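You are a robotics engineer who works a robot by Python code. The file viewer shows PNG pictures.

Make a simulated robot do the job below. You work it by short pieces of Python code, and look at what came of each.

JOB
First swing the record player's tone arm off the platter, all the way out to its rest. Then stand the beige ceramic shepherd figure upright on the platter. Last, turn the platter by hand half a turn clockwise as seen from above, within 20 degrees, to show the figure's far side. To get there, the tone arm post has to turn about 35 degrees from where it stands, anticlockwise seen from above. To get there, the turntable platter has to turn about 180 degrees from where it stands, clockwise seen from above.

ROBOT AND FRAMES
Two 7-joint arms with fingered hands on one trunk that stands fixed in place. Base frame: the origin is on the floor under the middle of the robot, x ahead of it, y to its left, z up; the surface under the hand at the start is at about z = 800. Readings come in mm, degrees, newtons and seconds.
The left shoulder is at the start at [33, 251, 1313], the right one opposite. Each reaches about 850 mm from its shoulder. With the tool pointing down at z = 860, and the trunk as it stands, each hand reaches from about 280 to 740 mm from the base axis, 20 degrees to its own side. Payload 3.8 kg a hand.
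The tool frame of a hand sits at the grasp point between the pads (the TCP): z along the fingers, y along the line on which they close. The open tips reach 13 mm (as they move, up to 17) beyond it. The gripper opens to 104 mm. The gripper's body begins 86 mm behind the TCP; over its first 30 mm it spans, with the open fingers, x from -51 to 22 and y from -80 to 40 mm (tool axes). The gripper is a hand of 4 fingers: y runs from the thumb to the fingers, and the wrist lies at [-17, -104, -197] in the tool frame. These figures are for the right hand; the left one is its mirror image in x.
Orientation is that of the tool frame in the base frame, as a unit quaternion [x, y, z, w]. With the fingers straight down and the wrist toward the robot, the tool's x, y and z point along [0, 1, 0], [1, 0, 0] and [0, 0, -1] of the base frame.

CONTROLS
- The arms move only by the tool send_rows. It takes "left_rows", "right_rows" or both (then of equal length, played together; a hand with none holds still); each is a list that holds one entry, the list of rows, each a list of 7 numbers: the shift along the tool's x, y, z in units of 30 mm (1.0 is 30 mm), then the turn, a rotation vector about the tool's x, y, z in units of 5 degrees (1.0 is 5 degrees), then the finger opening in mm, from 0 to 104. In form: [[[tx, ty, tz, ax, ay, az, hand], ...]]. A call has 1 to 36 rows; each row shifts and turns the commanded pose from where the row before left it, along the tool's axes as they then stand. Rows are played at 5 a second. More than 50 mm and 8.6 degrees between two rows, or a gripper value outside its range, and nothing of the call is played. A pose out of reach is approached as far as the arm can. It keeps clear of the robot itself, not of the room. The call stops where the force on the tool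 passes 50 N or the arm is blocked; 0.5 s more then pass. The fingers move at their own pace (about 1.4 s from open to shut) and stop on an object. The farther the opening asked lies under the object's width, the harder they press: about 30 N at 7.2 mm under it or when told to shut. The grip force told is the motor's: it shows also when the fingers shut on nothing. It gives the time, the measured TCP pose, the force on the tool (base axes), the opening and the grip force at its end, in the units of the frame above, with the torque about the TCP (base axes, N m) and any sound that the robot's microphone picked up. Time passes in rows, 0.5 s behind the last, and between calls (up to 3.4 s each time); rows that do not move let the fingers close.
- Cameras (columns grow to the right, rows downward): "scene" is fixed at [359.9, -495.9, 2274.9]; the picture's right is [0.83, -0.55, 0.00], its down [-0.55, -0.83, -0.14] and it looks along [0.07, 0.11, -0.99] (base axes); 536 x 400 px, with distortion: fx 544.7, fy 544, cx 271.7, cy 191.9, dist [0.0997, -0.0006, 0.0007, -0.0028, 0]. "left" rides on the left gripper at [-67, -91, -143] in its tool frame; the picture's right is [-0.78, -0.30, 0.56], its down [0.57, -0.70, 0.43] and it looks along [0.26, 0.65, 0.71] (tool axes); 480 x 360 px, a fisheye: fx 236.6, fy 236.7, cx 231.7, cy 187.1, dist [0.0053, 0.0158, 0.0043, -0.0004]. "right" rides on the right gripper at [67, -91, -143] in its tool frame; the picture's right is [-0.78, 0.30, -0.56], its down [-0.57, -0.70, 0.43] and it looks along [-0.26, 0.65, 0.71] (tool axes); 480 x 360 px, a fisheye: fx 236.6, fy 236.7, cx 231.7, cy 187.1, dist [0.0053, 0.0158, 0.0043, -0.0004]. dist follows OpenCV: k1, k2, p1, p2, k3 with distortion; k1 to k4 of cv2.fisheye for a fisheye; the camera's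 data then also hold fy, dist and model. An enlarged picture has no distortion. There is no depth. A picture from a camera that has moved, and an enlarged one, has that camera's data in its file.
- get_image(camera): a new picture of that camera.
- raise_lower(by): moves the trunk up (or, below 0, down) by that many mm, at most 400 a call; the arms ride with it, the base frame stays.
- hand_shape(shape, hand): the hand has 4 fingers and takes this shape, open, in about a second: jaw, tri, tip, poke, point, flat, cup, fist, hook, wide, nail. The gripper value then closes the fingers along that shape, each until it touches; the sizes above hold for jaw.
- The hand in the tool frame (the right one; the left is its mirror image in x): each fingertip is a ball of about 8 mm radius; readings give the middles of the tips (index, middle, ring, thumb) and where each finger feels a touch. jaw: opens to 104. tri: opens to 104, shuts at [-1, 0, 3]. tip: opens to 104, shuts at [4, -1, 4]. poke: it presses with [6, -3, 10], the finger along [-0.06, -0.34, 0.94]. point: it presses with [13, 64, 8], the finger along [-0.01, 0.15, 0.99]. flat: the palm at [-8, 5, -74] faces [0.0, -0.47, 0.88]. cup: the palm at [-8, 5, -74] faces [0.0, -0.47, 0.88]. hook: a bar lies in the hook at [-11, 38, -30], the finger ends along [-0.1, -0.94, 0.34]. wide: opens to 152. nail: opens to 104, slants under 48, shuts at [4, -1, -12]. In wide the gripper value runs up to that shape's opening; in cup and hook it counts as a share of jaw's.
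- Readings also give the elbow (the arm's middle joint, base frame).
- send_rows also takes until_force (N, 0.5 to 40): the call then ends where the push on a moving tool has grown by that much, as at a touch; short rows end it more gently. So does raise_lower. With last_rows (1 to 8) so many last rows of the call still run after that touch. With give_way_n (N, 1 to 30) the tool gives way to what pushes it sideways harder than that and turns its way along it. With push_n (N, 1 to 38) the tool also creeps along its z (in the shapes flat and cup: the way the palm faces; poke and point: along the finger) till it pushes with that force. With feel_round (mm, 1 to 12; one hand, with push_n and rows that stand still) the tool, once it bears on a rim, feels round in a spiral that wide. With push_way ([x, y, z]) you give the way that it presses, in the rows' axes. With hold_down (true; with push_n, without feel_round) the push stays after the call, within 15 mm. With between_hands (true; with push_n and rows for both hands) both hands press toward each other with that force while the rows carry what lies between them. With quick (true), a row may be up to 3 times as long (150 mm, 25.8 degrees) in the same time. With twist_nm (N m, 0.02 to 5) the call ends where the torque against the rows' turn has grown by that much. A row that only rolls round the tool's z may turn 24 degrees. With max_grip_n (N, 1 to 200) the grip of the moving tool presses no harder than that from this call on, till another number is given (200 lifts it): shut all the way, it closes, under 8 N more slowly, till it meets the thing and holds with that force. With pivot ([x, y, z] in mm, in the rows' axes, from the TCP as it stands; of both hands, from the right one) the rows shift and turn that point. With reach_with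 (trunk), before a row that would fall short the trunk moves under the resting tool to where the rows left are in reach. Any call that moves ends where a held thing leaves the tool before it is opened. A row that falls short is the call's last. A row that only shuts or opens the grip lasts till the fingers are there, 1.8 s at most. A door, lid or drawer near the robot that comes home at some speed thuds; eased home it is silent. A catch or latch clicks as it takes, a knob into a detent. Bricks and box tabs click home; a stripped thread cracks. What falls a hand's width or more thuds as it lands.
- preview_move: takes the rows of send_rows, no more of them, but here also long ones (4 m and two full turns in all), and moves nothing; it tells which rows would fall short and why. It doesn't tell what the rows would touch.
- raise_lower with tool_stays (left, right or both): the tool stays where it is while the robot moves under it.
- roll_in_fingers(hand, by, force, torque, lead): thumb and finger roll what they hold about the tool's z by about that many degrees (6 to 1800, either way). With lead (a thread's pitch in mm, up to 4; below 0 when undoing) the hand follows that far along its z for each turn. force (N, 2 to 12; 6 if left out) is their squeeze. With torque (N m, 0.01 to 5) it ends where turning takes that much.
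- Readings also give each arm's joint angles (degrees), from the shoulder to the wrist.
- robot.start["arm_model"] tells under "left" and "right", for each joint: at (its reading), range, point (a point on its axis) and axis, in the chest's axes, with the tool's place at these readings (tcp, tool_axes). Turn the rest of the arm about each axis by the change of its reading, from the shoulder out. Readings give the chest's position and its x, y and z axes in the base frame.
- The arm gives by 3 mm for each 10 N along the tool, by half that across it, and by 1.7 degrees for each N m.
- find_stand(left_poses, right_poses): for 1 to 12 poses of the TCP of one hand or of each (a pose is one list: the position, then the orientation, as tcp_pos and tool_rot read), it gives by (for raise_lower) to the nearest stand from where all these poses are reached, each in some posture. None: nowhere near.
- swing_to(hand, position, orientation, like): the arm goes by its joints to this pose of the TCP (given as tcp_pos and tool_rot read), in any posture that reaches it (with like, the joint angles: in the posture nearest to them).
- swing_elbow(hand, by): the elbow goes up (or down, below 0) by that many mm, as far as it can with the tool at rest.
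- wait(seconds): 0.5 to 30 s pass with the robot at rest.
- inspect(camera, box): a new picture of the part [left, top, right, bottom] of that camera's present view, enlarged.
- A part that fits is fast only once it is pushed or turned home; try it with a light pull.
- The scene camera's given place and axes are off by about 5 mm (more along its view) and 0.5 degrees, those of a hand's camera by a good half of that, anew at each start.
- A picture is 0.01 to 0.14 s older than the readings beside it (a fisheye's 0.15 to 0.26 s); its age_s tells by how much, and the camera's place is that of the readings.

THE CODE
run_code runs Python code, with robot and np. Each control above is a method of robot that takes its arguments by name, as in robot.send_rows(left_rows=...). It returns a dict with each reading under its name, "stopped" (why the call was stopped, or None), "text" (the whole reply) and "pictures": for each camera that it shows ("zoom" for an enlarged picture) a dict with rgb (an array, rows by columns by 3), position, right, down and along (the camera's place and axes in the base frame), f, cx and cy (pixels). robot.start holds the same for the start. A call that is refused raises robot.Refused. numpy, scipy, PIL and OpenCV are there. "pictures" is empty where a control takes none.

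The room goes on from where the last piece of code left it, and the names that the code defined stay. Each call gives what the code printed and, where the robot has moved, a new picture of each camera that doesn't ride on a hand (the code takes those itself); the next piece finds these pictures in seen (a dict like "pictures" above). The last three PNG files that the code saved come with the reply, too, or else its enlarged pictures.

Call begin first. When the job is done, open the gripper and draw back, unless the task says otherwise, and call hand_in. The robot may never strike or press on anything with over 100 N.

Request:
begin()

```text
The code runs in /workdir/runs/start0.
time_s: 0.0
left_tcp_pos: [426.8, -67.7, 1158.2]
left_tool_rot: [0.707, 0.708, 0.0, -0.002]
left_contact_force: [-0.3, 0.7, -0.5]
left_wrist_torque: [-0.01, -0.01, 0.02]
left_width: 103.7
left_gripper_force: 0.2
left_shape: jaw
left_fingertips: [[-11.8, 58.5, 2.6], [11.4, 60.5, 4.5], [34.9, 60.0, 0.3], [-0.1, -60.4, 1.2]]
left_joint angles: [77.7, 0.6, -69.7, 107.0, 40.6, -115.4, 84.8]
left_elbow: [348.4, 228.2, 1243.0]
right_tcp_pos: [312.6, -456.4, 1131.8]
right_tool_rot: [0.707, 0.708, -0.001, -0.001]
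right_contact_force: [0.6, 0.0, 0.3]
right_wrist_torque: [0.03, -0.04, 0.01]
right_width: 103.3
right_gripper_force: 0.0
right_shape: jaw
right_fingertips: [[11.5, 58.0, 2.7], [-10.7, 60.0, 4.2], [-34.6, 59.0, -1.1], [-0.3, -60.1, 0.8]]
right_joint angles: [11.5, 143.4, -46.9, 137.6, 31.1, -2.5, 92.2]
right_elbow: [12.6, -461.6, 1559.3]
trunk travel left (down, up): [-463.0, 293.0]
chest position: [15.4, -1.6, 1312.4]
chest axes: [[0.9993, 0.0005, -0.037], [-0.0004, 1.0, 0.0015], [0.037, -0.0015, 0.9993]]
at 0 s; pictures: scene
```

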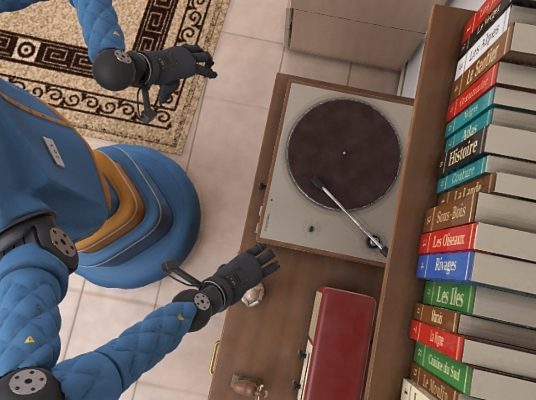

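```python
import numpy as np, cv2, json
from PIL import Image
print(robot.start.keys())
print(robot.start['arm_model'])
def save(p,name,scale=1):
    im=Image.fromarray(p['rgb'])
    if scale!=1: im=im.resize((int(im.width*scale),int(im.height*scale)),Image.LANCZOS)
    im.save(name)
s=robot.get_image(camera='scene'); print(s['text']); print({k:v for k,v in s['pictures']['scene'].items() if k!='rgb'})
l=robot.get_image(camera='left'); r=robot.get_image(camera='right')
print({k:v for k,v in r['pictures']['right'].items() if k!='rgb'})
save(s['pictures']['scene'],'s.png',2)
save(l['pictures']['left'],'l.png',2)
save(r['pictures']['right'],'r.png',2)
```

```text
dict_keys(['stopped', 'text', 'time_s', 'left_tcp_pos', 'left_tool_rot', 'left_contact_force', 'left_wrist_torque', 'left_width', 'left_gripper_force', 'left_shape', 'left_fingertips', 'left_joint angles', 'left_elbow', 'right_tcp_pos', 'right_tool_rot', 'right_contact_force', 'right_wrist_torque', 'right_width', 'right_gripper_force', 'right_shape', 'right_fingertips', 'right_joint angles', 'right_elbow', 'trunk travel left (down, up)', 'chest position', 'chest axes', 'pictures', 'arm_model'])
{'left': {'at': [77.68, 0.6, -69.66, 106.97, 40.6, -115.4, 84.76], 'range': [[-66.0, 170.0], [-23.0, 147.0], [-147.0, 147.0], [2.0, 144.0], [-164.0, 164.0], [-115.0, 115.0], [-172.0, 172.0]], 'point': [[17.1, 183.6, 0.5], [17.1, 252.6, 0.4], [111.6, 253.6, -20.0], [334.6, 228.1, -57.7], [343.4, 134.7, -24.0], [301.7, -47.3, 54.2], [336.4, -47.3, 11.5]], 'axis': [[-0.0001, -1.0, 0.0015], [0.2112, 0.0014, 0.9774], [-0.9774, -0.0101, 0.2112], [-0.1945, -0.3489, -0.9168], [0.206, 0.8992, -0.386], [-0.7718, -0.0932, -0.629], [-0.6318, 0.0004, 0.7751]], 'slides': [False, False, False, False, False, False, False], 'tcp': [413.6, -64.2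, -138.3], 'tool_axes': [[-0.0012, 1.0, -0.0015], [0.9993, 0.0013, 0.0381], [0.0381, -0.0014, -0.9993]]}, 'right': {'at': [11.49, 143.43, -46.89, 137.6, 31.1, -2.5, 92.19], 'range': [[-66.0, 170.0], [-23.0, 147.0], [-147.0, 147.0], [2.0, 144.0], [-164.0, 164.0], [-115.0, 115.0], [-172.0, 172.0]], 'point': [[17.0, -179.7, 1.0], [17.0, -248.7, 1.1], [1.4, -306.2, 77.3], [-12.7, -457.8, 246.5], [60.6, -478.3, 182.1], [188.0, -469.5, 25.2], [222.8, -469.5, -17.4]], 'axis': [[-0.0001, -1.0, 0.0015], [-0.9795, -0.0002, -0.2014], [-0.1618, -0.5946, 0.7875], [0.6331, 0.5496, 0.5451], [0.6299, 0.0435, -0.7754], [0.7745, 0.0397, 0.6314], [0.6319, -0.0002, -0.7751]], 'slides': [False, False, False, False, False, False, False], 'tcp': [299.9, -452.8, -167.2], 'tool_axes': [[-0.001, 1.0, -0.0011], [0.9993, 0.0011, 0.0382], [0.0382, -0.001, -0.9993]]}}
taken
{'position': array([ 359.9, -495.9, 2274.9]), 'right': array([ 0.835 , -0.5503,  0.    ]), 'down': array([-0.5452, -0.8272, -0.1359]), 'along': array([ 0.0748,  0.1135, -0.9907]), 'f': 544.7, 'cx': 271.7, 'cy': 191.9, 'fy': 544.0, 'dist': array([ 0.0997, -0.0006,  0.0007, -0.0028,  0.    ]), 'model': 'radial', 'age_s': 0.091}
{'position': array([ 223.7, -388.5, 1275.3]), 'right': array([ 0.2982, -0.7757,  0.5563]), 'down': array([-0.7011, -0.5734, -0.4238]), 'along': array([ 0.6477, -0.2637, -0.7148]), 'f': 236.6, 'cx': 231.7, 'cy': 187.1, 'fy': 236.7, 'dist': array([ 0.0053,  0.0158,  0.0043, -0.0004]), 'model': 'fisheye', 'age_s': 0.243}
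at 0 s; pictures: s.png, l.png, r.png
```

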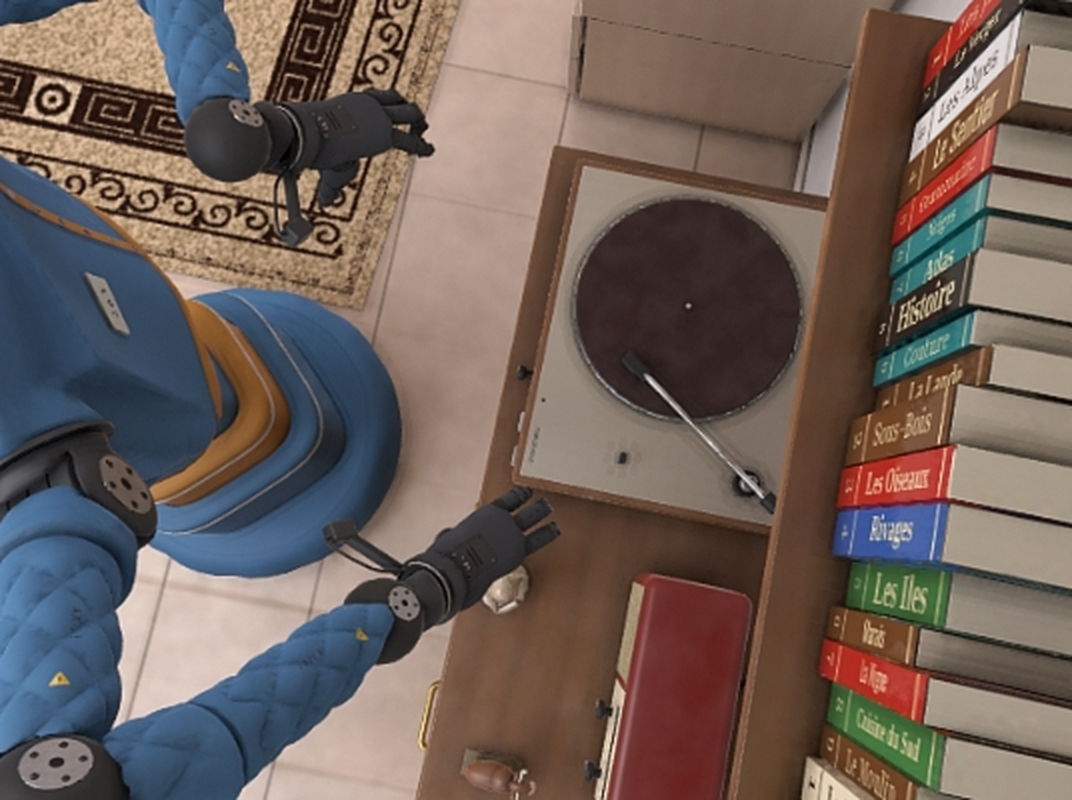

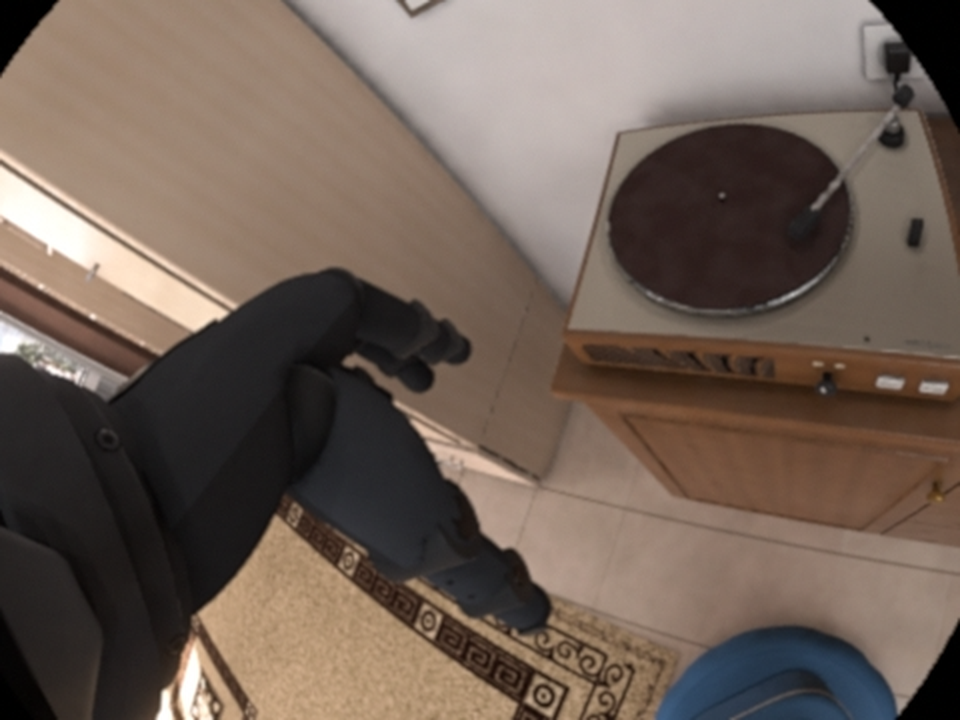

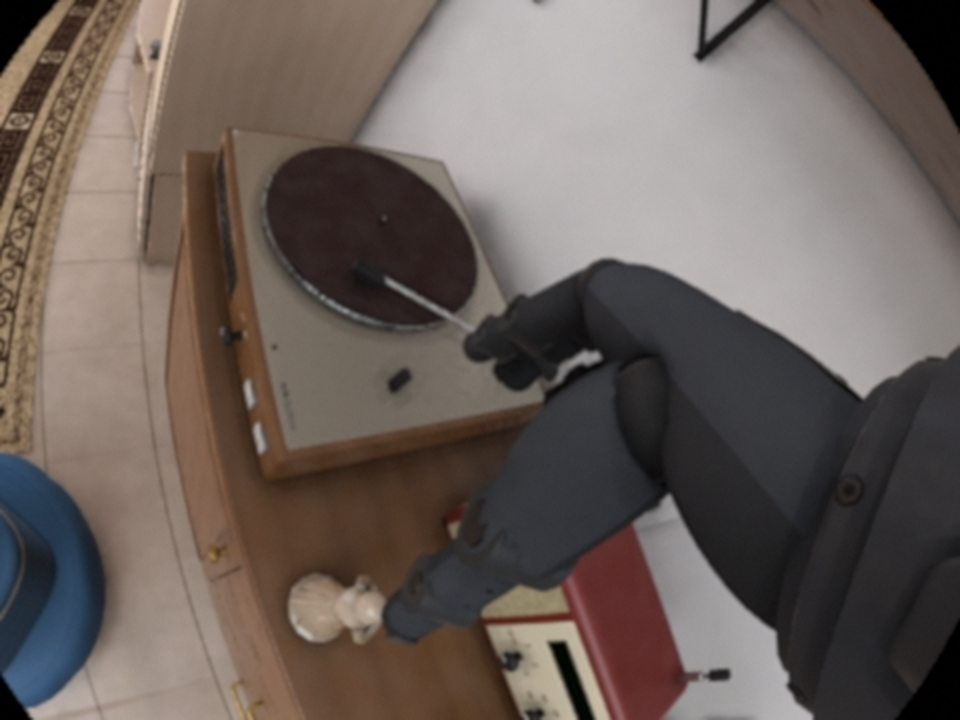

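```python
S0=s['pictures']['scene']; L0=l['pictures']['left']; R0=r['pictures']['right']
z1=robot.inspect(camera='scene',box=[250,60,420,280]); Z1=z1['pictures']['zoom']; print(Z1['rgb'].shape,{k:v for k,v in Z1.items() if k!='rgb'})
z2=robot.inspect(camera='scene',box=[200,270,330,400]); Z2=z2['pictures']['zoom']
z3=robot.inspect(camera='right',box=[110,250,230,350]); Z3=z3['pictures']['zoom']
save(Z1,'a.png',2);save(Z2,'b.png',2);save(Z3,'c.png',2)
```

```text
(396, 536, 3) {'position': array([ 359.9, -495.9, 2274.9]), 'right': array([ 0.835 , -0.5503,  0.    ]), 'down': array([-0.5452, -0.8272, -0.1359]), 'along': array([ 0.0748,  0.1135, -0.9907]), 'f': 982.6, 'cx': 154.4, 'cy': 236.9, 'age_s': 0.091}
at 0 s; pictures: a.png, b.png, c.png
```

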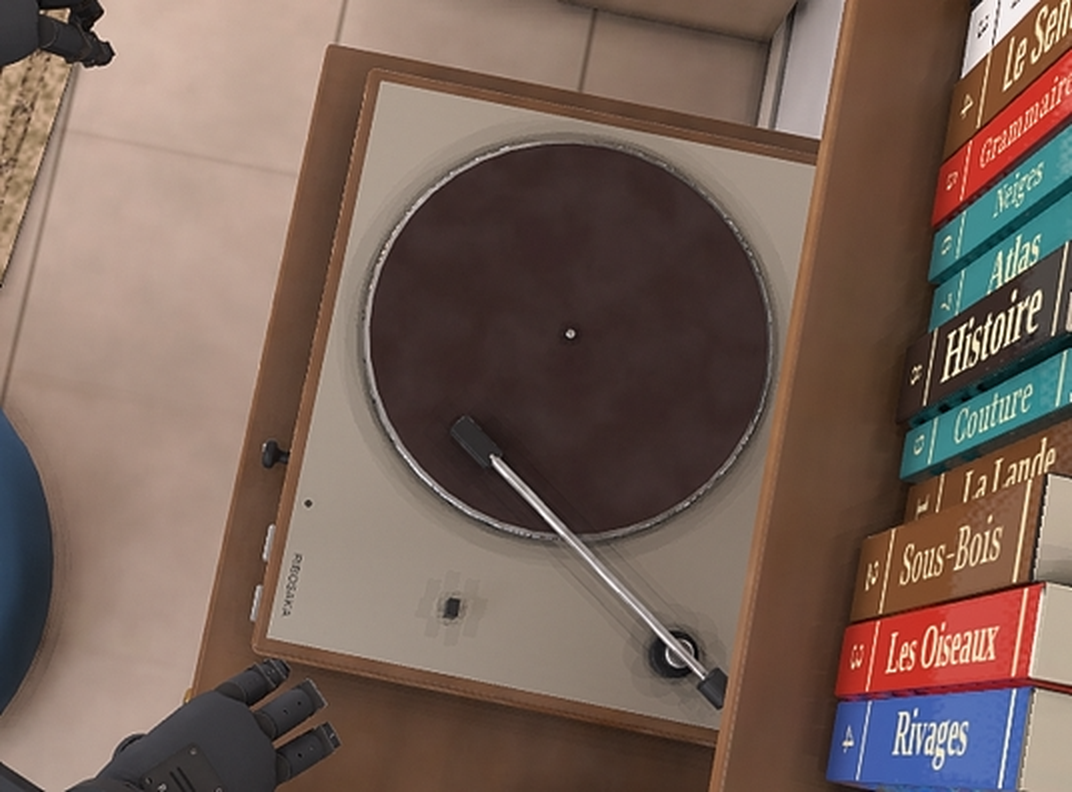

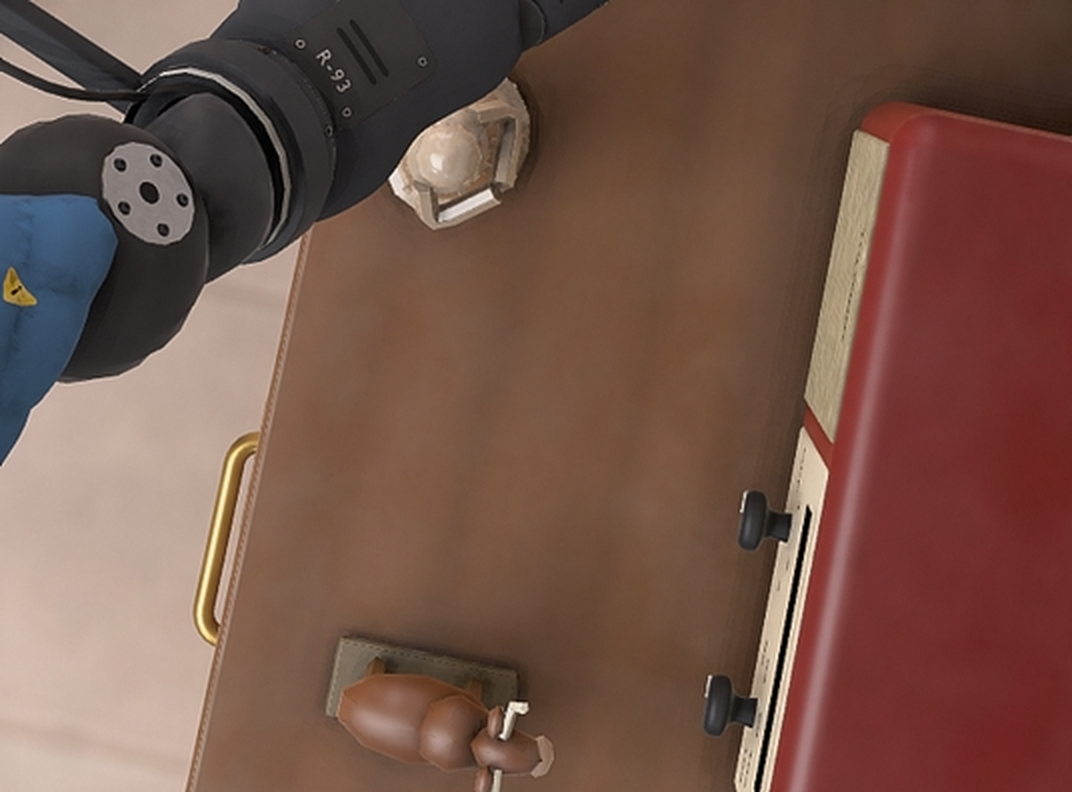

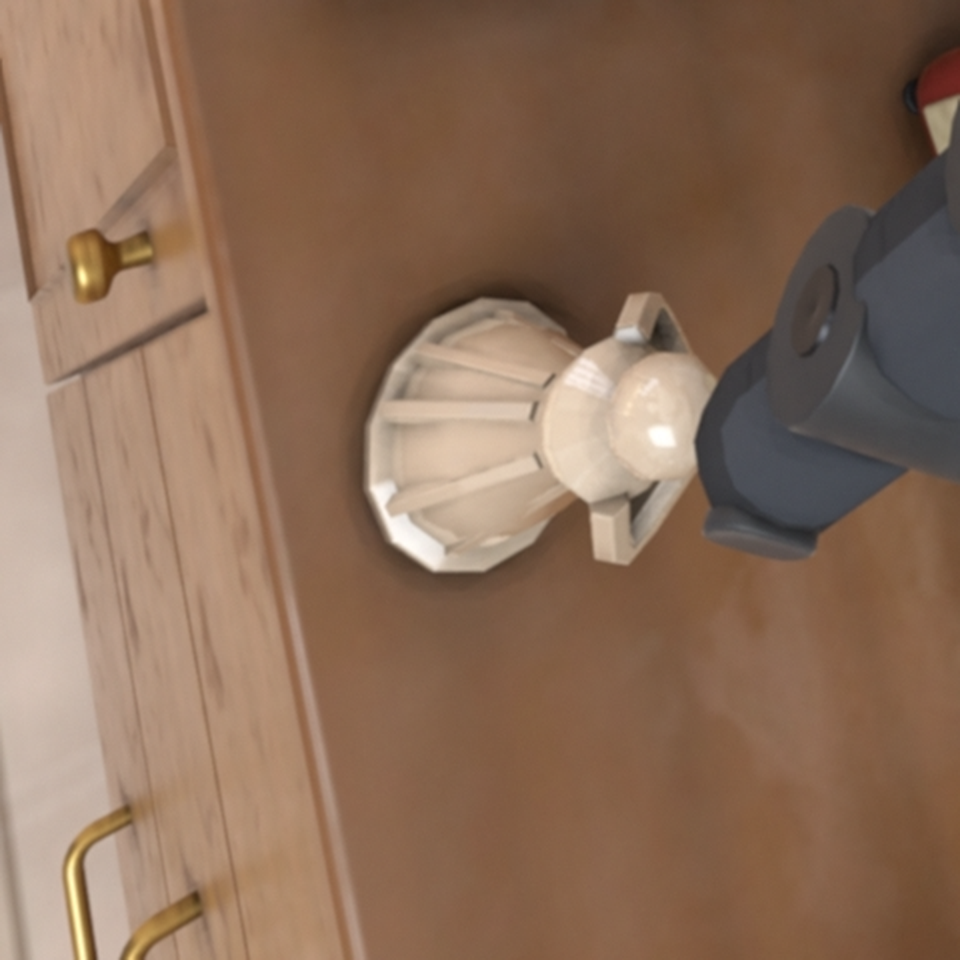

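```python
from scipy.spatial.transform import Rotation as Rot
def ray(p,u,v):
    f=p['f'];fy=p.get('fy',f)
    K=np.array([[f,0,p['cx']],[0,fy,p['cy']],[0,0,1.]])
    pt=np.array([[[u,v]]],float)
    m=p.get('model')
    if m=='fisheye': x,y=cv2.fisheye.undistortPoints(pt,K,np.array(p['dist'],float))[0,0]
    elif m=='radial': x,y=cv2.undistortPoints(pt,K,np.array(p['dist'],float))[0,0]
    else: x,y=(u-p['cx'])/f,(v-p['cy'])/fy
    d=x*np.array(p['right'])+y*np.array(p['down'])+np.array(p['along'])
    return np.array(p['position'],float),d/np.linalg.norm(d)
def proj(p,X):
    X=np.atleast_2d(np.array(X,float))-p['position']
    C=np.stack([X@p['right'],X@p['down'],X@p['along']],1)
    f=p['f'];fy=p.get('fy',f)
    K=np.array([[f,0,p['cx']],[0,fy,p['cy']],[0,0,1.]])
    m=p.get('model')
    if m=='fisheye': return cv2.fisheye.projectPoints(C[None],np.zeros(3),np.zeros(3),K,np.array(p['dist'],float))[0].reshape(-1,2)
    d=np.array(p['dist'],float) if m=='radial' else np.zeros(5)
    return cv2.projectPoints(C,np.zeros(3),np.zeros(3),K,d)[0].reshape(-1,2)
def atz(p,u,v,z):
    o,d=ray(p,u,v); return o+d*(z-o[2])/d[2]
def tri(*obs):
    A=np.zeros((3,3));b=np.zeros(3);rs=[]
    for p,u,v in obs:
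        o,d=ray(p,u,v);M=np.eye(3)-np.outer(d,d);A+=M;b+=M@o;rs.append((o,M))
    X=np.linalg.solve(A,b)
    return X.round(1),[round(float(np.linalg.norm(M@(X-o))),1) for o,M in rs]
def h(u,v,s=2): return ((u+.5)/s-.5,(v+.5)/s-.5)
def zoom(cam,box,name=None,s=2):
    p=robot.inspect(camera=cam,box=[int(b) for b in box])['pictures']['zoom']
    if name: save(p,name,s)
    return p
ZL=zoom('left',[340,30,480,170],'a.png')
ZR=zoom('right',[150,90,270,210],'b.png')
ZS=zoom('scene',[295,160,395,265],'c.png')
print(ZL['rgb'].shape,ZR['rgb'].shape,ZS['rgb'].shape)
print('spindle',tri((S0,*h(688,306)),(L0,*h(722,196)),(R0,*h(384,218))))
print('corner FL',tri((S0,*h(583,166)),(L0,*h(567,328)),(R0,*h(231,129))))
print('corner FR',tri((S0,*h(520,477)),(R0,*h(287,449))))
```

```text
(480, 480, 3) (480, 480, 3) (396, 536, 3)
spindle (array([ 674.3, -351.1,  912.8]), [6.2, 4.1, 3.7])
corner FL (array([ 666.6, -120.5,  895.4]), [4.2, 3.1, 1.4])
corner FR (array([ 375.4, -414.1,  902.2]), [6.5, 6.5])
at 0 s; pictures: a.png, b.png, c.png
```

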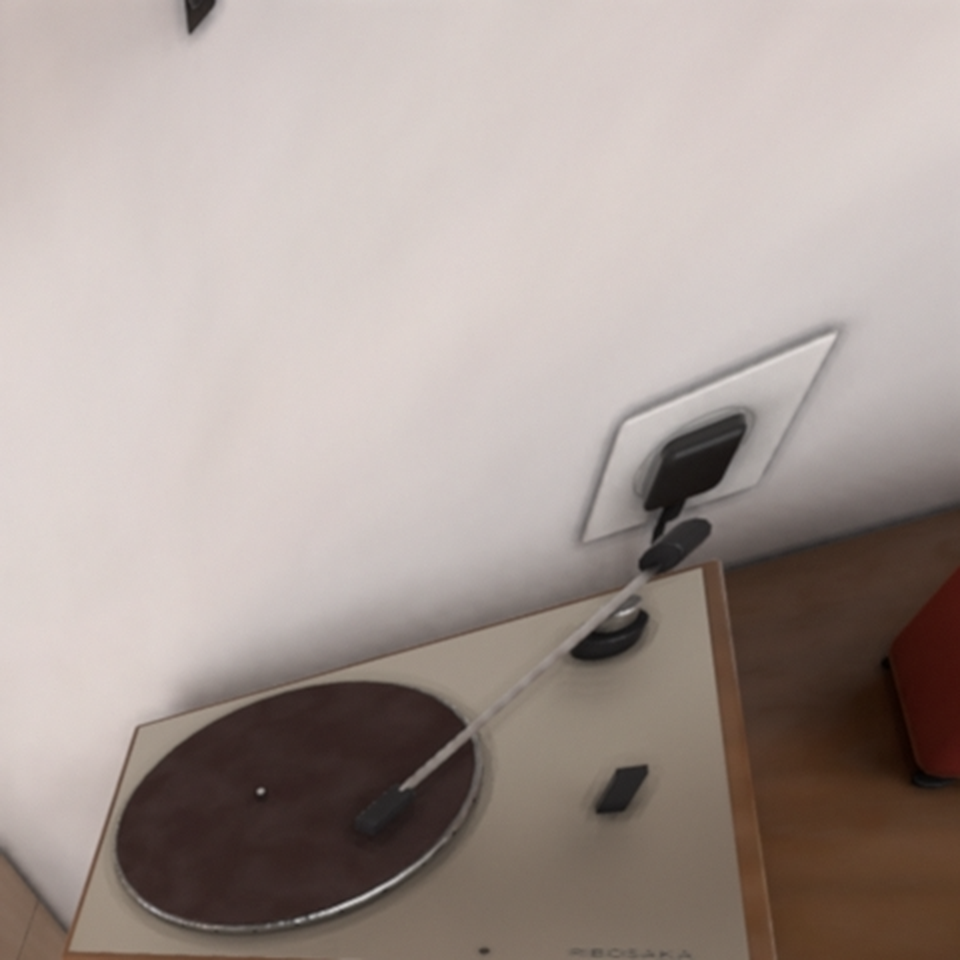

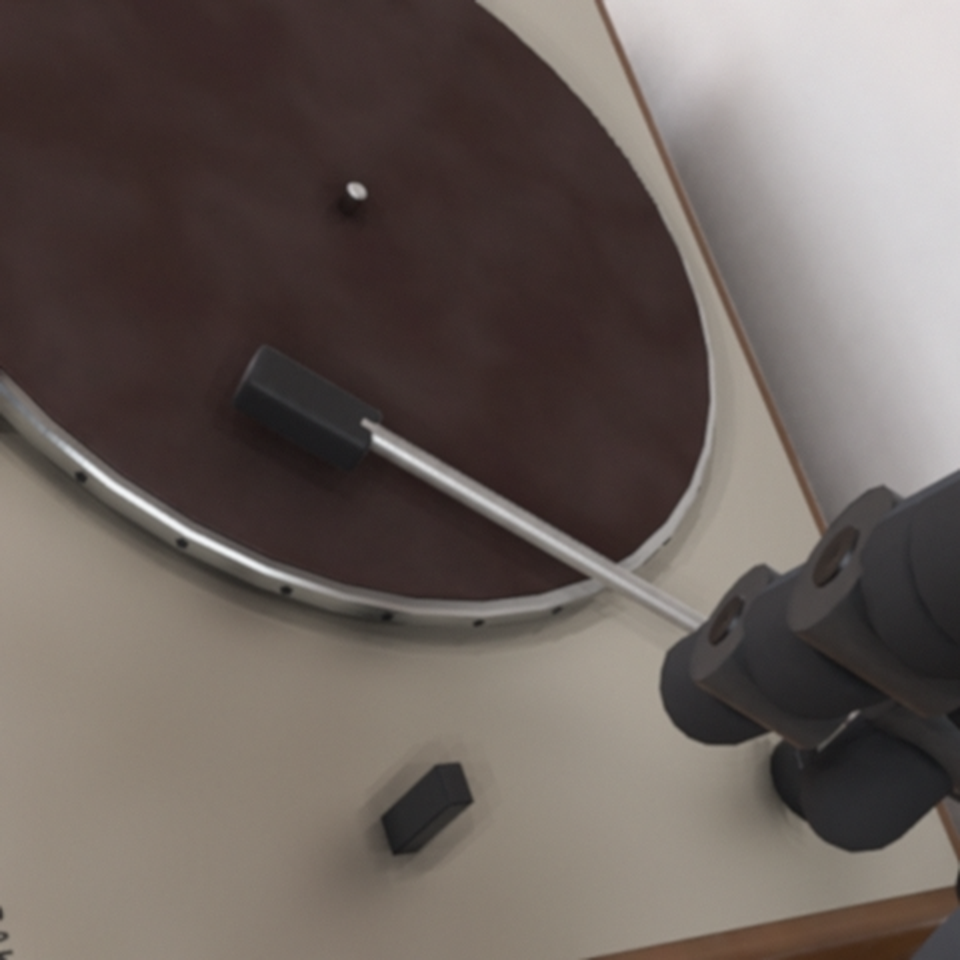

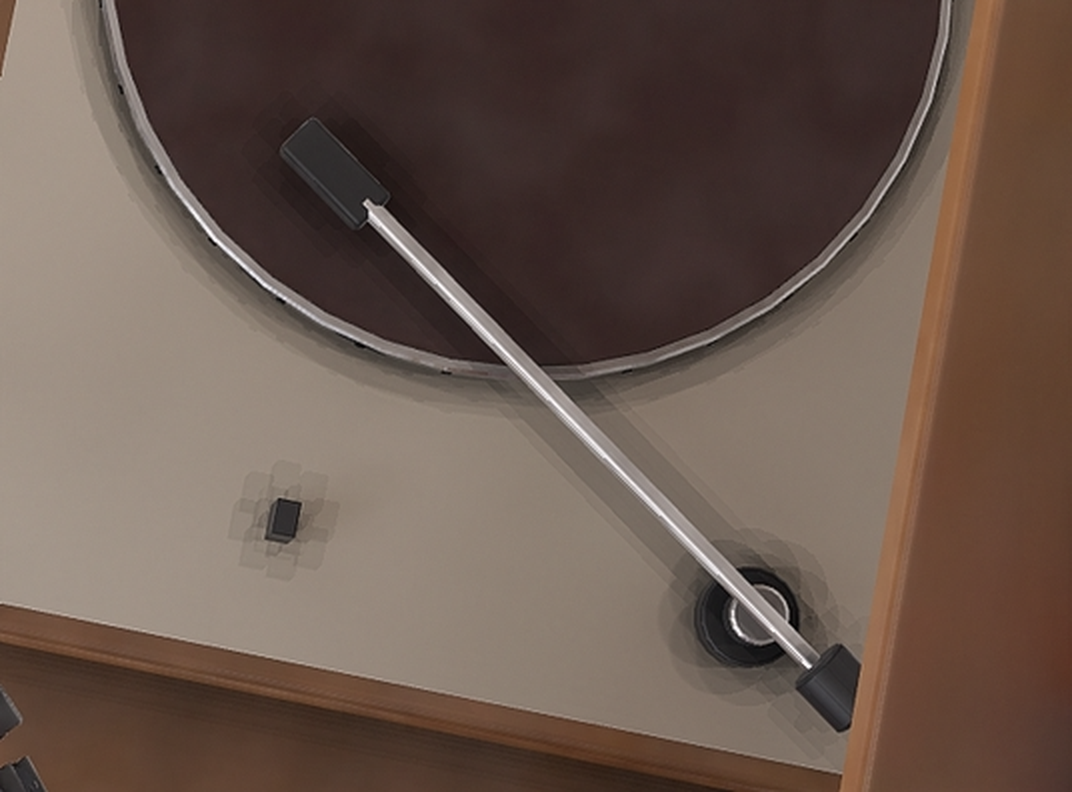

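```python
print('spindle top',tri((Z1,*h(570,333)),(ZL,*h(261,791)),(ZR,*h(356,189))), tri((ZL,*h(261,791)),(ZR,*h(356,189))))
print('rest top',tri((ZS,*h(286,516)),(ZL,*h(631,769)),(ZR,*h(455,782))),tri((ZL,*h(631,769)),(ZR,*h(455,782))))
print('tube-head',tri((ZS,*h(368,205)),(ZL,*h(403,787)),(ZR,*h(366,423))),tri((ZL,*h(403,787)),(ZR,*h(366,423))))
print('head tip top',tri((ZS,*h(298,136)),(ZL,*h(364,821)),(ZR,*h(255,372))))
print('pivot',tri((ZS,*h(759,614)),(ZL,*h(620,600))))
print('counterweight front',tri((ZS,*h(812,665)),(ZL,*h(648,571))))
print('dot',tri((Z1,*h(308,503)),(ZL,*h(484,951)),(R0,*h(275,347))))
print('fig head',tri((Z2,*h(445,152)),(Z3,*h(672,414))))
print('fig base', atz(Z3,*h(478,436),800), atz(Z2,*h(460,150),850))
for z in (905,):
  for uv in [(370,330),(570,143),(770,340),(565,535)]:
    print(atz(Z1,*h(*uv),z))
print('plinth', [atz(Z1,*h(*uv),895).round() for uv in [(372,70),(252,648),(715,743),(815,155)]])
print('cab', [atz(Z1,*h(*uv),800).round() for uv in [(330,45),(192,690)]])
print('radio', [atz(S0,*h(*uv),1000).round() for uv in [(640,575),(752,597),(600,800)]])
for z in (1300,1400,1500,1600):
  print('shelf',z,[atz(S0,*h(*uv),z).round() for uv in [(868,10),(742,790)]])
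```

```text
spindle top (array([ 674.9, -352. ,  911.8]), [5.5, 3.8, 3.4]) (array([ 677.3, -349.7,  911.2]), [2.2, 2.2])
rest top (array([ 499.9, -467.6,  918.9]), [6.7, 3.8, 3.6]) (array([ 503.6, -466.1,  917.6]), [1.3, 1.3])
tube-head (array([ 578. , -396.1,  927.9]), [6.4, 3.8, 3.5]) (array([ 580.9, -393.8,  927.3]), [1.4, 1.4])
head tip top (array([ 572.8, -364. ,  924. ]), [6.6, 4.8, 2.3])
pivot (array([ 612.2, -582.4,  914. ]), [5.0, 5.0])
counterweight front (array([ 617.4, -605.5,  915.6]), [5.6, 5.6])
dot (array([ 457.5, -348.7,  887.3]), [6.9, 4.0, 3.6])
fig head (array([ 284.4, -520.2,  943.2]), [4.0, 4.0])
fig base [ 287.4054551  -520.30561571  800.        ] [ 281.20064934 -527.04988888  850.        ]
[ 556.32738101 -276.25980092  905.        ]
[ 752.6730178  -241.18146416  905.        ]
[ 789.550499   -438.63715072  905.        ]
[ 589.30316529 -473.38976744  905.        ]
plinth [array([ 666., -114.,  895.]), array([ 363., -418.,  895.]), array([ 596., -651.,  895.]), array([ 899., -344.,  895.])]
cab [array([671., -53., 800.]), array([ 309., -414.,  800.])]
radio [array([ 427., -596., 1000.]), array([ 520., -686., 1000.]), array([ 253., -773., 1000.])]
shelf 1300 [array([ 880., -256., 1300.]), array([ 383., -766., 1300.])]
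shelf 1400 [array([ 826., -281., 1400.]), array([ 381., -739., 1400.])]
shelf 1500 [array([ 773., -306., 1500.]), array([ 378., -711., 1500.])]
shelf 1600 [array([ 720., -330., 1600.]), array([ 376., -683., 1600.])]
at 0 s; pictures: none, as the robot has not moved
```

```python
A=np.array([1,-1,0])/2**.5; B=np.array([1,1,0])/2**.5; Zv=np.array([0,0,1.])
def ab(X): X=np.array(X,float); return np.array([X@A,X@B,X[2]]).round(1)
def W(a,b,z): return a*A+b*B+z*Zv
print('wall',ab(atz(ZL,*h(730,570),800)),ab(atz(ZL,*h(958,505),800)))
def ata(p,u,v,a):
    o,d=ray(p,u,v); return o+d*(a-o@A)/(d@A)
for uv in [(775,5),(950,222),(700,55)]:
    print(ab(ata(R0,*h(*uv),960)))
cur={}
def upd(r):
    for s_ in ('left','right'):
        if s_+'_tcp_pos' in r:
            cur[s_]=dict(p=np.array(r[s_+'_tcp_pos'],float),R=Rot.from_quat(r[s_+'_tool_rot']),w=r[s_+'_width'])
    global last; last=r
    return r
upd(robot.start)
grip={'left':104,'right':104}
def brief(r,hand):
    print('t',r['time_s'],'stop',r['stopped'],'pos',r[hand+'_tcp_pos'],'ab',ab(r[hand+'_tcp_pos']),'rot',r[hand+'_tool_rot'],'F',r[hand+'_contact_force'],'T',r[hand+'_wrist_torque'],'w',r[hand+'_width'],'gf',r[hand+'_gripper_force'],'J',r[hand+'_joint angles'],'elb',r[hand+'_elbow'])
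    for ln in r['text'].split('\n'):
        if any(k in ln.lower() for k in ('sound','touch','short','heard','note')): print('   ',ln)
def rows_path(p0,R0_,poses,g):
    rows=[];p=p0.copy();R=R0_
    for i,(q,Q) in enumerate(poses):
        t=R.inv().apply(q-p)/30; a=np.degrees((R.inv()*Q).as_rotvec())/5
        gi=g[i] if hasattr(g,'__len__') else g
        rows.append([float(x) for x in (*t,*a,gi)]); p=np.array(q,float);R=Q
    return rows
def interp(p0,R0_,p1,R1,step=25,astep=5,ease=True):
    rv=(R0_.inv()*R1).as_rotvec()
    n=max(1,int(np.ceil(max(np.linalg.norm(p1-p0)/step,np.degrees(np.linalg.norm(rv))/astep))))
    if ease and n>1:
        n=int(np.ceil(n*1.5)); ts=[3*(i/n)**2-2*(i/n)**3 for i in range(1,n+1)]
    else: ts=[i/n for i in range(1,n+1)]
    return [(p0+(p1-p0)*t,R0_*Rot.from_rotvec(rv*t)) for t in ts]
def move(hand,p=None,R=None,g=None,step=25,astep=5,ease=True,prev=False,quiet=False,**kw):
    c=cur[hand]; p=c['p'] if p is None else np.array(p,float); R=c['R'] if R is None else R
    if g is None: g=grip[hand]
    poses=interp(c['p'],c['R'],p,R,step,astep,ease)
    rows=rows_path(c['p'],c['R'],poses,g)
    if prev:
        if len(rows)>36: rows=rows_path(c['p'],c['R'],[(c['p']+(p-c['p'])*t,c['R']*Rot.from_rotvec((c['R'].inv()*R).as_rotvec()*t)) for t in np.arange(1,31)/30],g)
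        r=robot.preview_move(**{hand+'_rows':[rows]}); print(r['text']); return r
    grip[hand]=g
    for i in range(0,len(rows),36):
        r=upd(robot.send_rows(**{hand+'_rows':[rows[i:i+36]]},**kw))
        if r['stopped']: break
    if not quiet: brief(r,hand)
    return r
def orient(yaw,pitch=0,roll=0):
    # tool down, y toward heading yaw; pitch>0 tips the fingers forward (toward heading)
    base=Rot.from_matrix(np.array([[0,1,0],[1,0,0],[0,0,-1.]]).T)
    return Rot.from_euler('z',yaw,degrees=True)*Rot.from_euler('y',-pitch,degrees=True)*Rot.from_euler('x',roll,degrees=True)*base
def pic(cam,name=None,s=2):
    p=robot.get_image(camera=cam)['pictures'][cam]
    if name: save(p,name,s)
    return p
print(orient(0).as_quat(), orient(0,30).as_matrix().round(2))
for P,Q in [((300,-420,1030),orient(-45)),((250,-420,1020),orient(-45,20)),((230,-430,1000),orient(-70,20)),((490,-400,1020),orient(-45))]:
    print(P); move('right',P,Q,prev=True)
```

```text
wall [998.8 -65.7 800. ] [1001.4 -157.9  800. ]
[ 960.   233.5 1394.1]
[ 960.   -67.2 1389.4]
[ 960.   249.2 1283.3]
[0.70710678 0.70710678 0.         0.        ] [[ 0.    0.87  0.5 ]
 [ 1.    0.    0.  ]
 [ 0.    0.5  -0.87]]
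(300, -420, 1030)
right hand would fall short: row 6, 7, 8, 9, 10, 11, 12, 13 (row 6: joint 4 at its end (1 is at the shoulder); short by 4.0 mm and 1.0 degrees; the last pose is in reach with the trunk moved by 50.0 mm; with reach_with the robot looks for a place from which the rows are in reach)
right fingertips at the last pose, as now bent (base frame): [[349.0, -452.0, 1029.0], [333.0, -469.0, 1028.0], [315.0, -485.0, 1032.0], [256.0, -376.0, 1030.0]]
(250, -420, 1020)
right hand would fall short: row 5, 6, 7, 8, 9, 10, 11, 12, 13, 14 (row 5: joint 4 at its end (1 is at the shoulder); short by 13.0 mm and 4.0 degrees; the last pose is in reach with the trunk moved by 100.0 mm; with reach_with the robot looks for a place from which the rows are in reach)
right fingertips at the last pose, as now bent (base frame): [[297.0, -450.0, 1039.0], [282.0, -467.0, 1038.0], [263.0, -482.0, 1041.0], [209.0, -379.0, 1000.0]]
(230, -430, 1000)
right hand would fall short: row 6, 7, 8, 9, 10, 11, 12, 13, 14, 15, 16, 17, 18, 19, 20, 21 (row 6: joint 4 at its end (1 is at the shoulder); short by 7.0 mm and 3.0 degrees; the last pose is in reach with the trunk moved by 50.0 mm; with reach_with the robot looks for a place from which the rows are in reach)
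right fingertips at the last pose, as now bent (base frame): [[259.0, -478.0, 1019.0], [238.0, -487.0, 1018.0], [214.0, -493.0, 1021.0], [209.0, -376.0, 980.0]]
(490, -400, 1020)
every row is in reach
right fingertips at the last pose, as now bent (base frame): [[539.0, -432.0, 1019.0], [523.0, -449.0, 1018.0], [505.0, -465.0, 1022.0], [446.0, -356.0, 1021.0]]
at 0 s; pictures: scene
```

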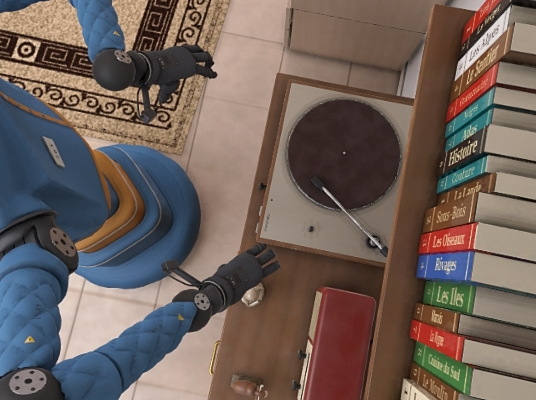

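```python
r=move('right',W(600,90,1090),orient(-45))
r=upd(robot.hand_shape(shape='poke',hand='right')); print(r['text'])
R1=pic('right','r.png'); L1=pic('left','l.png')
ZF=zoom('scene',[225,270,285,320],'c.png')
```

```text
t 4.2 stop None pos [485.9, -359.4, 1091.9] ab [ 597.7   89.4 1091.9] rot [0.924, 0.382, 0.001, 0.0] F [0.2, 0.2, -0.4] T [-0.02, -0.01, -0.02] w 103.8 gf 0.1 J [-43.8, 134.7, 27.8, 119.0, 65.5, -65.4, 118.4] elb [223.6, -468.8, 1459.1]
time_s: 5.8
left_tcp_pos: [426.3, -67.8, 1157.9]
left_tool_rot: [0.707, 0.708, 0.0, -0.002]
left_contact_force: [-0.1, -0.7, 0.8]
left_wrist_torque: [0.02, -0.02, 0.01]
left_width: 103.7
left_gripper_force: 0.1
left_shape: jaw
left_fingertips: [[-11.8, 58.5, 2.6], [11.4, 60.5, 4.5], [34.9, 60.0, 0.3], [-0.1, -60.4, 1.2]]
left_joint angles: [77.7, 0.5, -69.6, 107.1, 40.7, -115.7, 84.9]
left_elbow: [348.4, 228.2, 1243.0]
right_tcp_pos: [485.9, -359.4, 1092.0]
right_tool_rot: [0.924, 0.382, 0.0, 0.0]
right_contact_force: [-0.6, -0.4, -0.6]
right_wrist_torque: [0.0, -0.01, -0.02]
right_width: 0.0
right_gripper_force: 0.1
right_shape: poke
right_fingertips: [[5.7, -8.0, 0.3], [-10.7, -2.8, -39.1], [-30.6, -6.3, -46.8], [18.0, 2.5, -35.1]]
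right_joint angles: [-43.8, 134.7, 27.8, 119.0, 65.5, -65.4, 118.4]
right_elbow: [223.6, -468.8, 1459.1]
trunk travel left (down, up): [-463.0, 293.0]
chest position: [15.9, -1.1, 1311.5]
chest axes: [[0.9993, 0.0, -0.0378], [0.0, 1.0, 0.0012], [0.0378, -0.0012, 0.9993]]
at 6 s; pictures: scene, r.png, l.png, c.png
```

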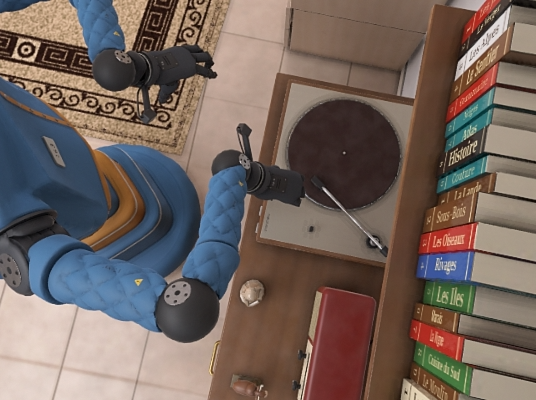

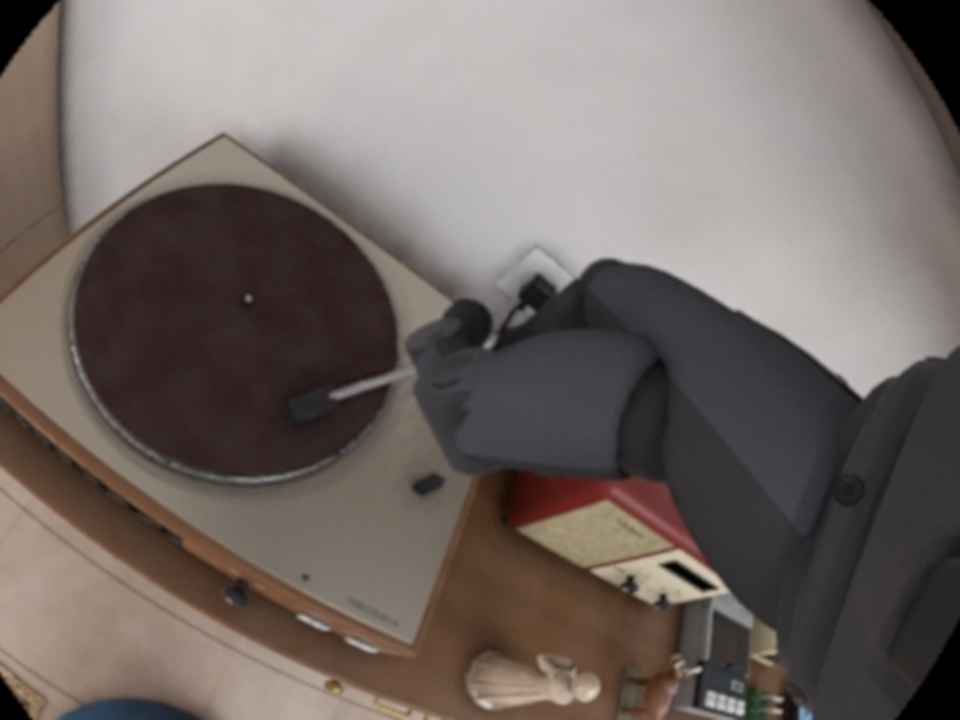

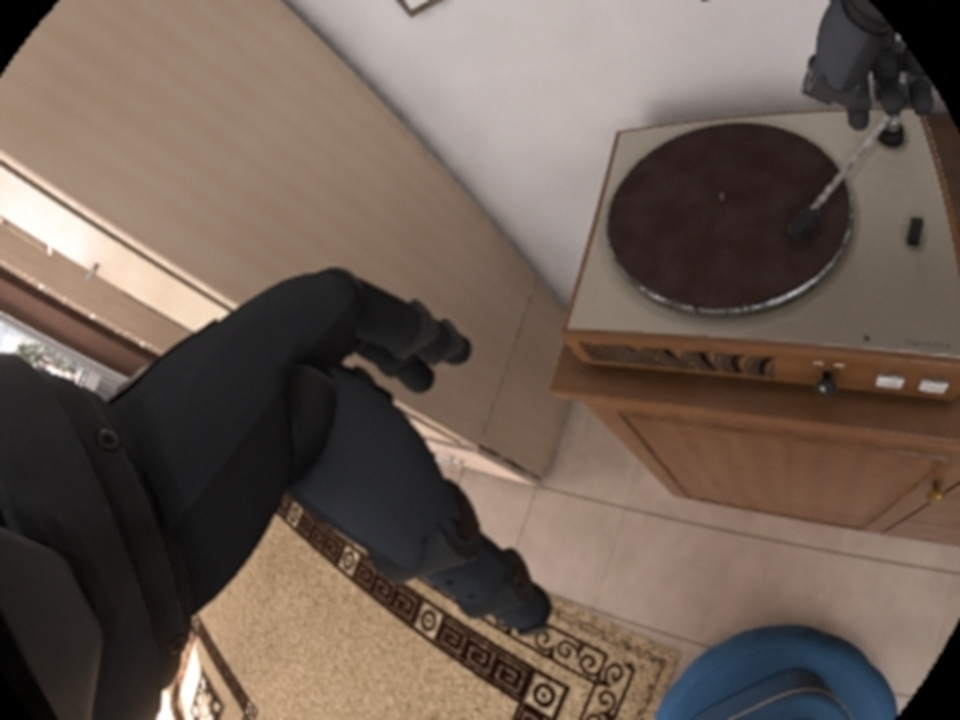

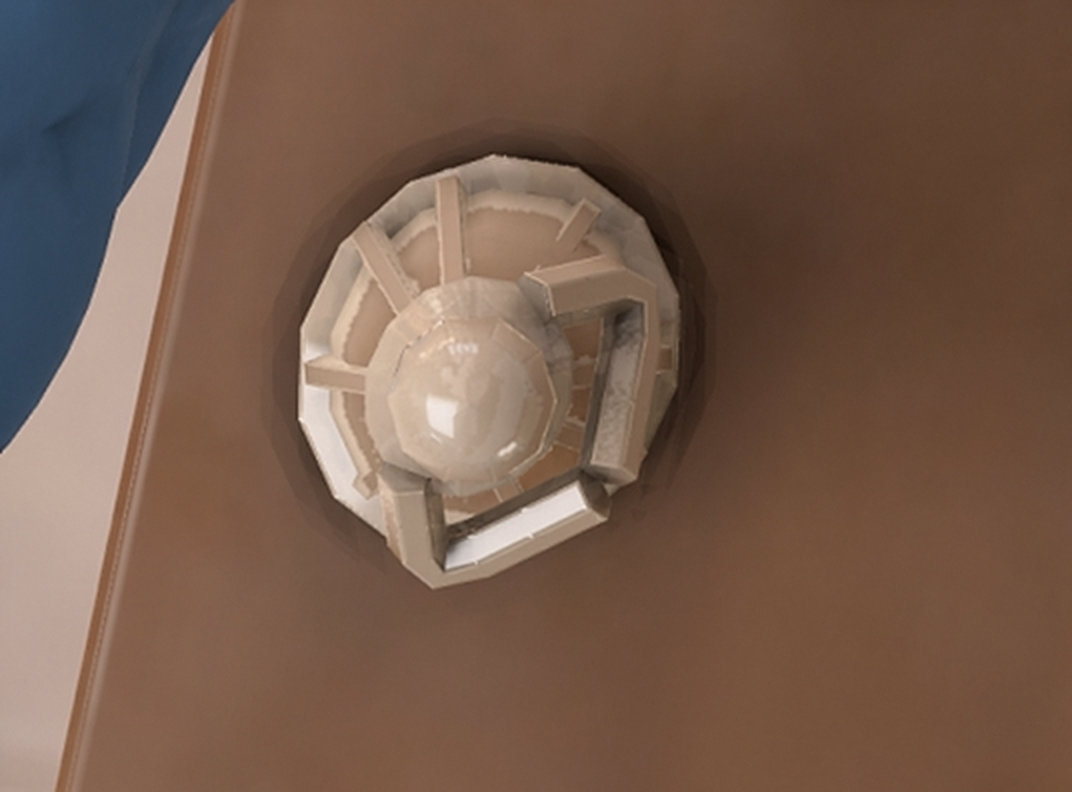

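```python
ZF1=zoom('right',[225,300,310,360],'a.png')
ZO=zoom('right',[290,270,420,360],'b.png')
ZR1=zoom('right',[110,130,240,260],'c.png')
```

```text
at 6 s; pictures: a.png, b.png, c.png
```

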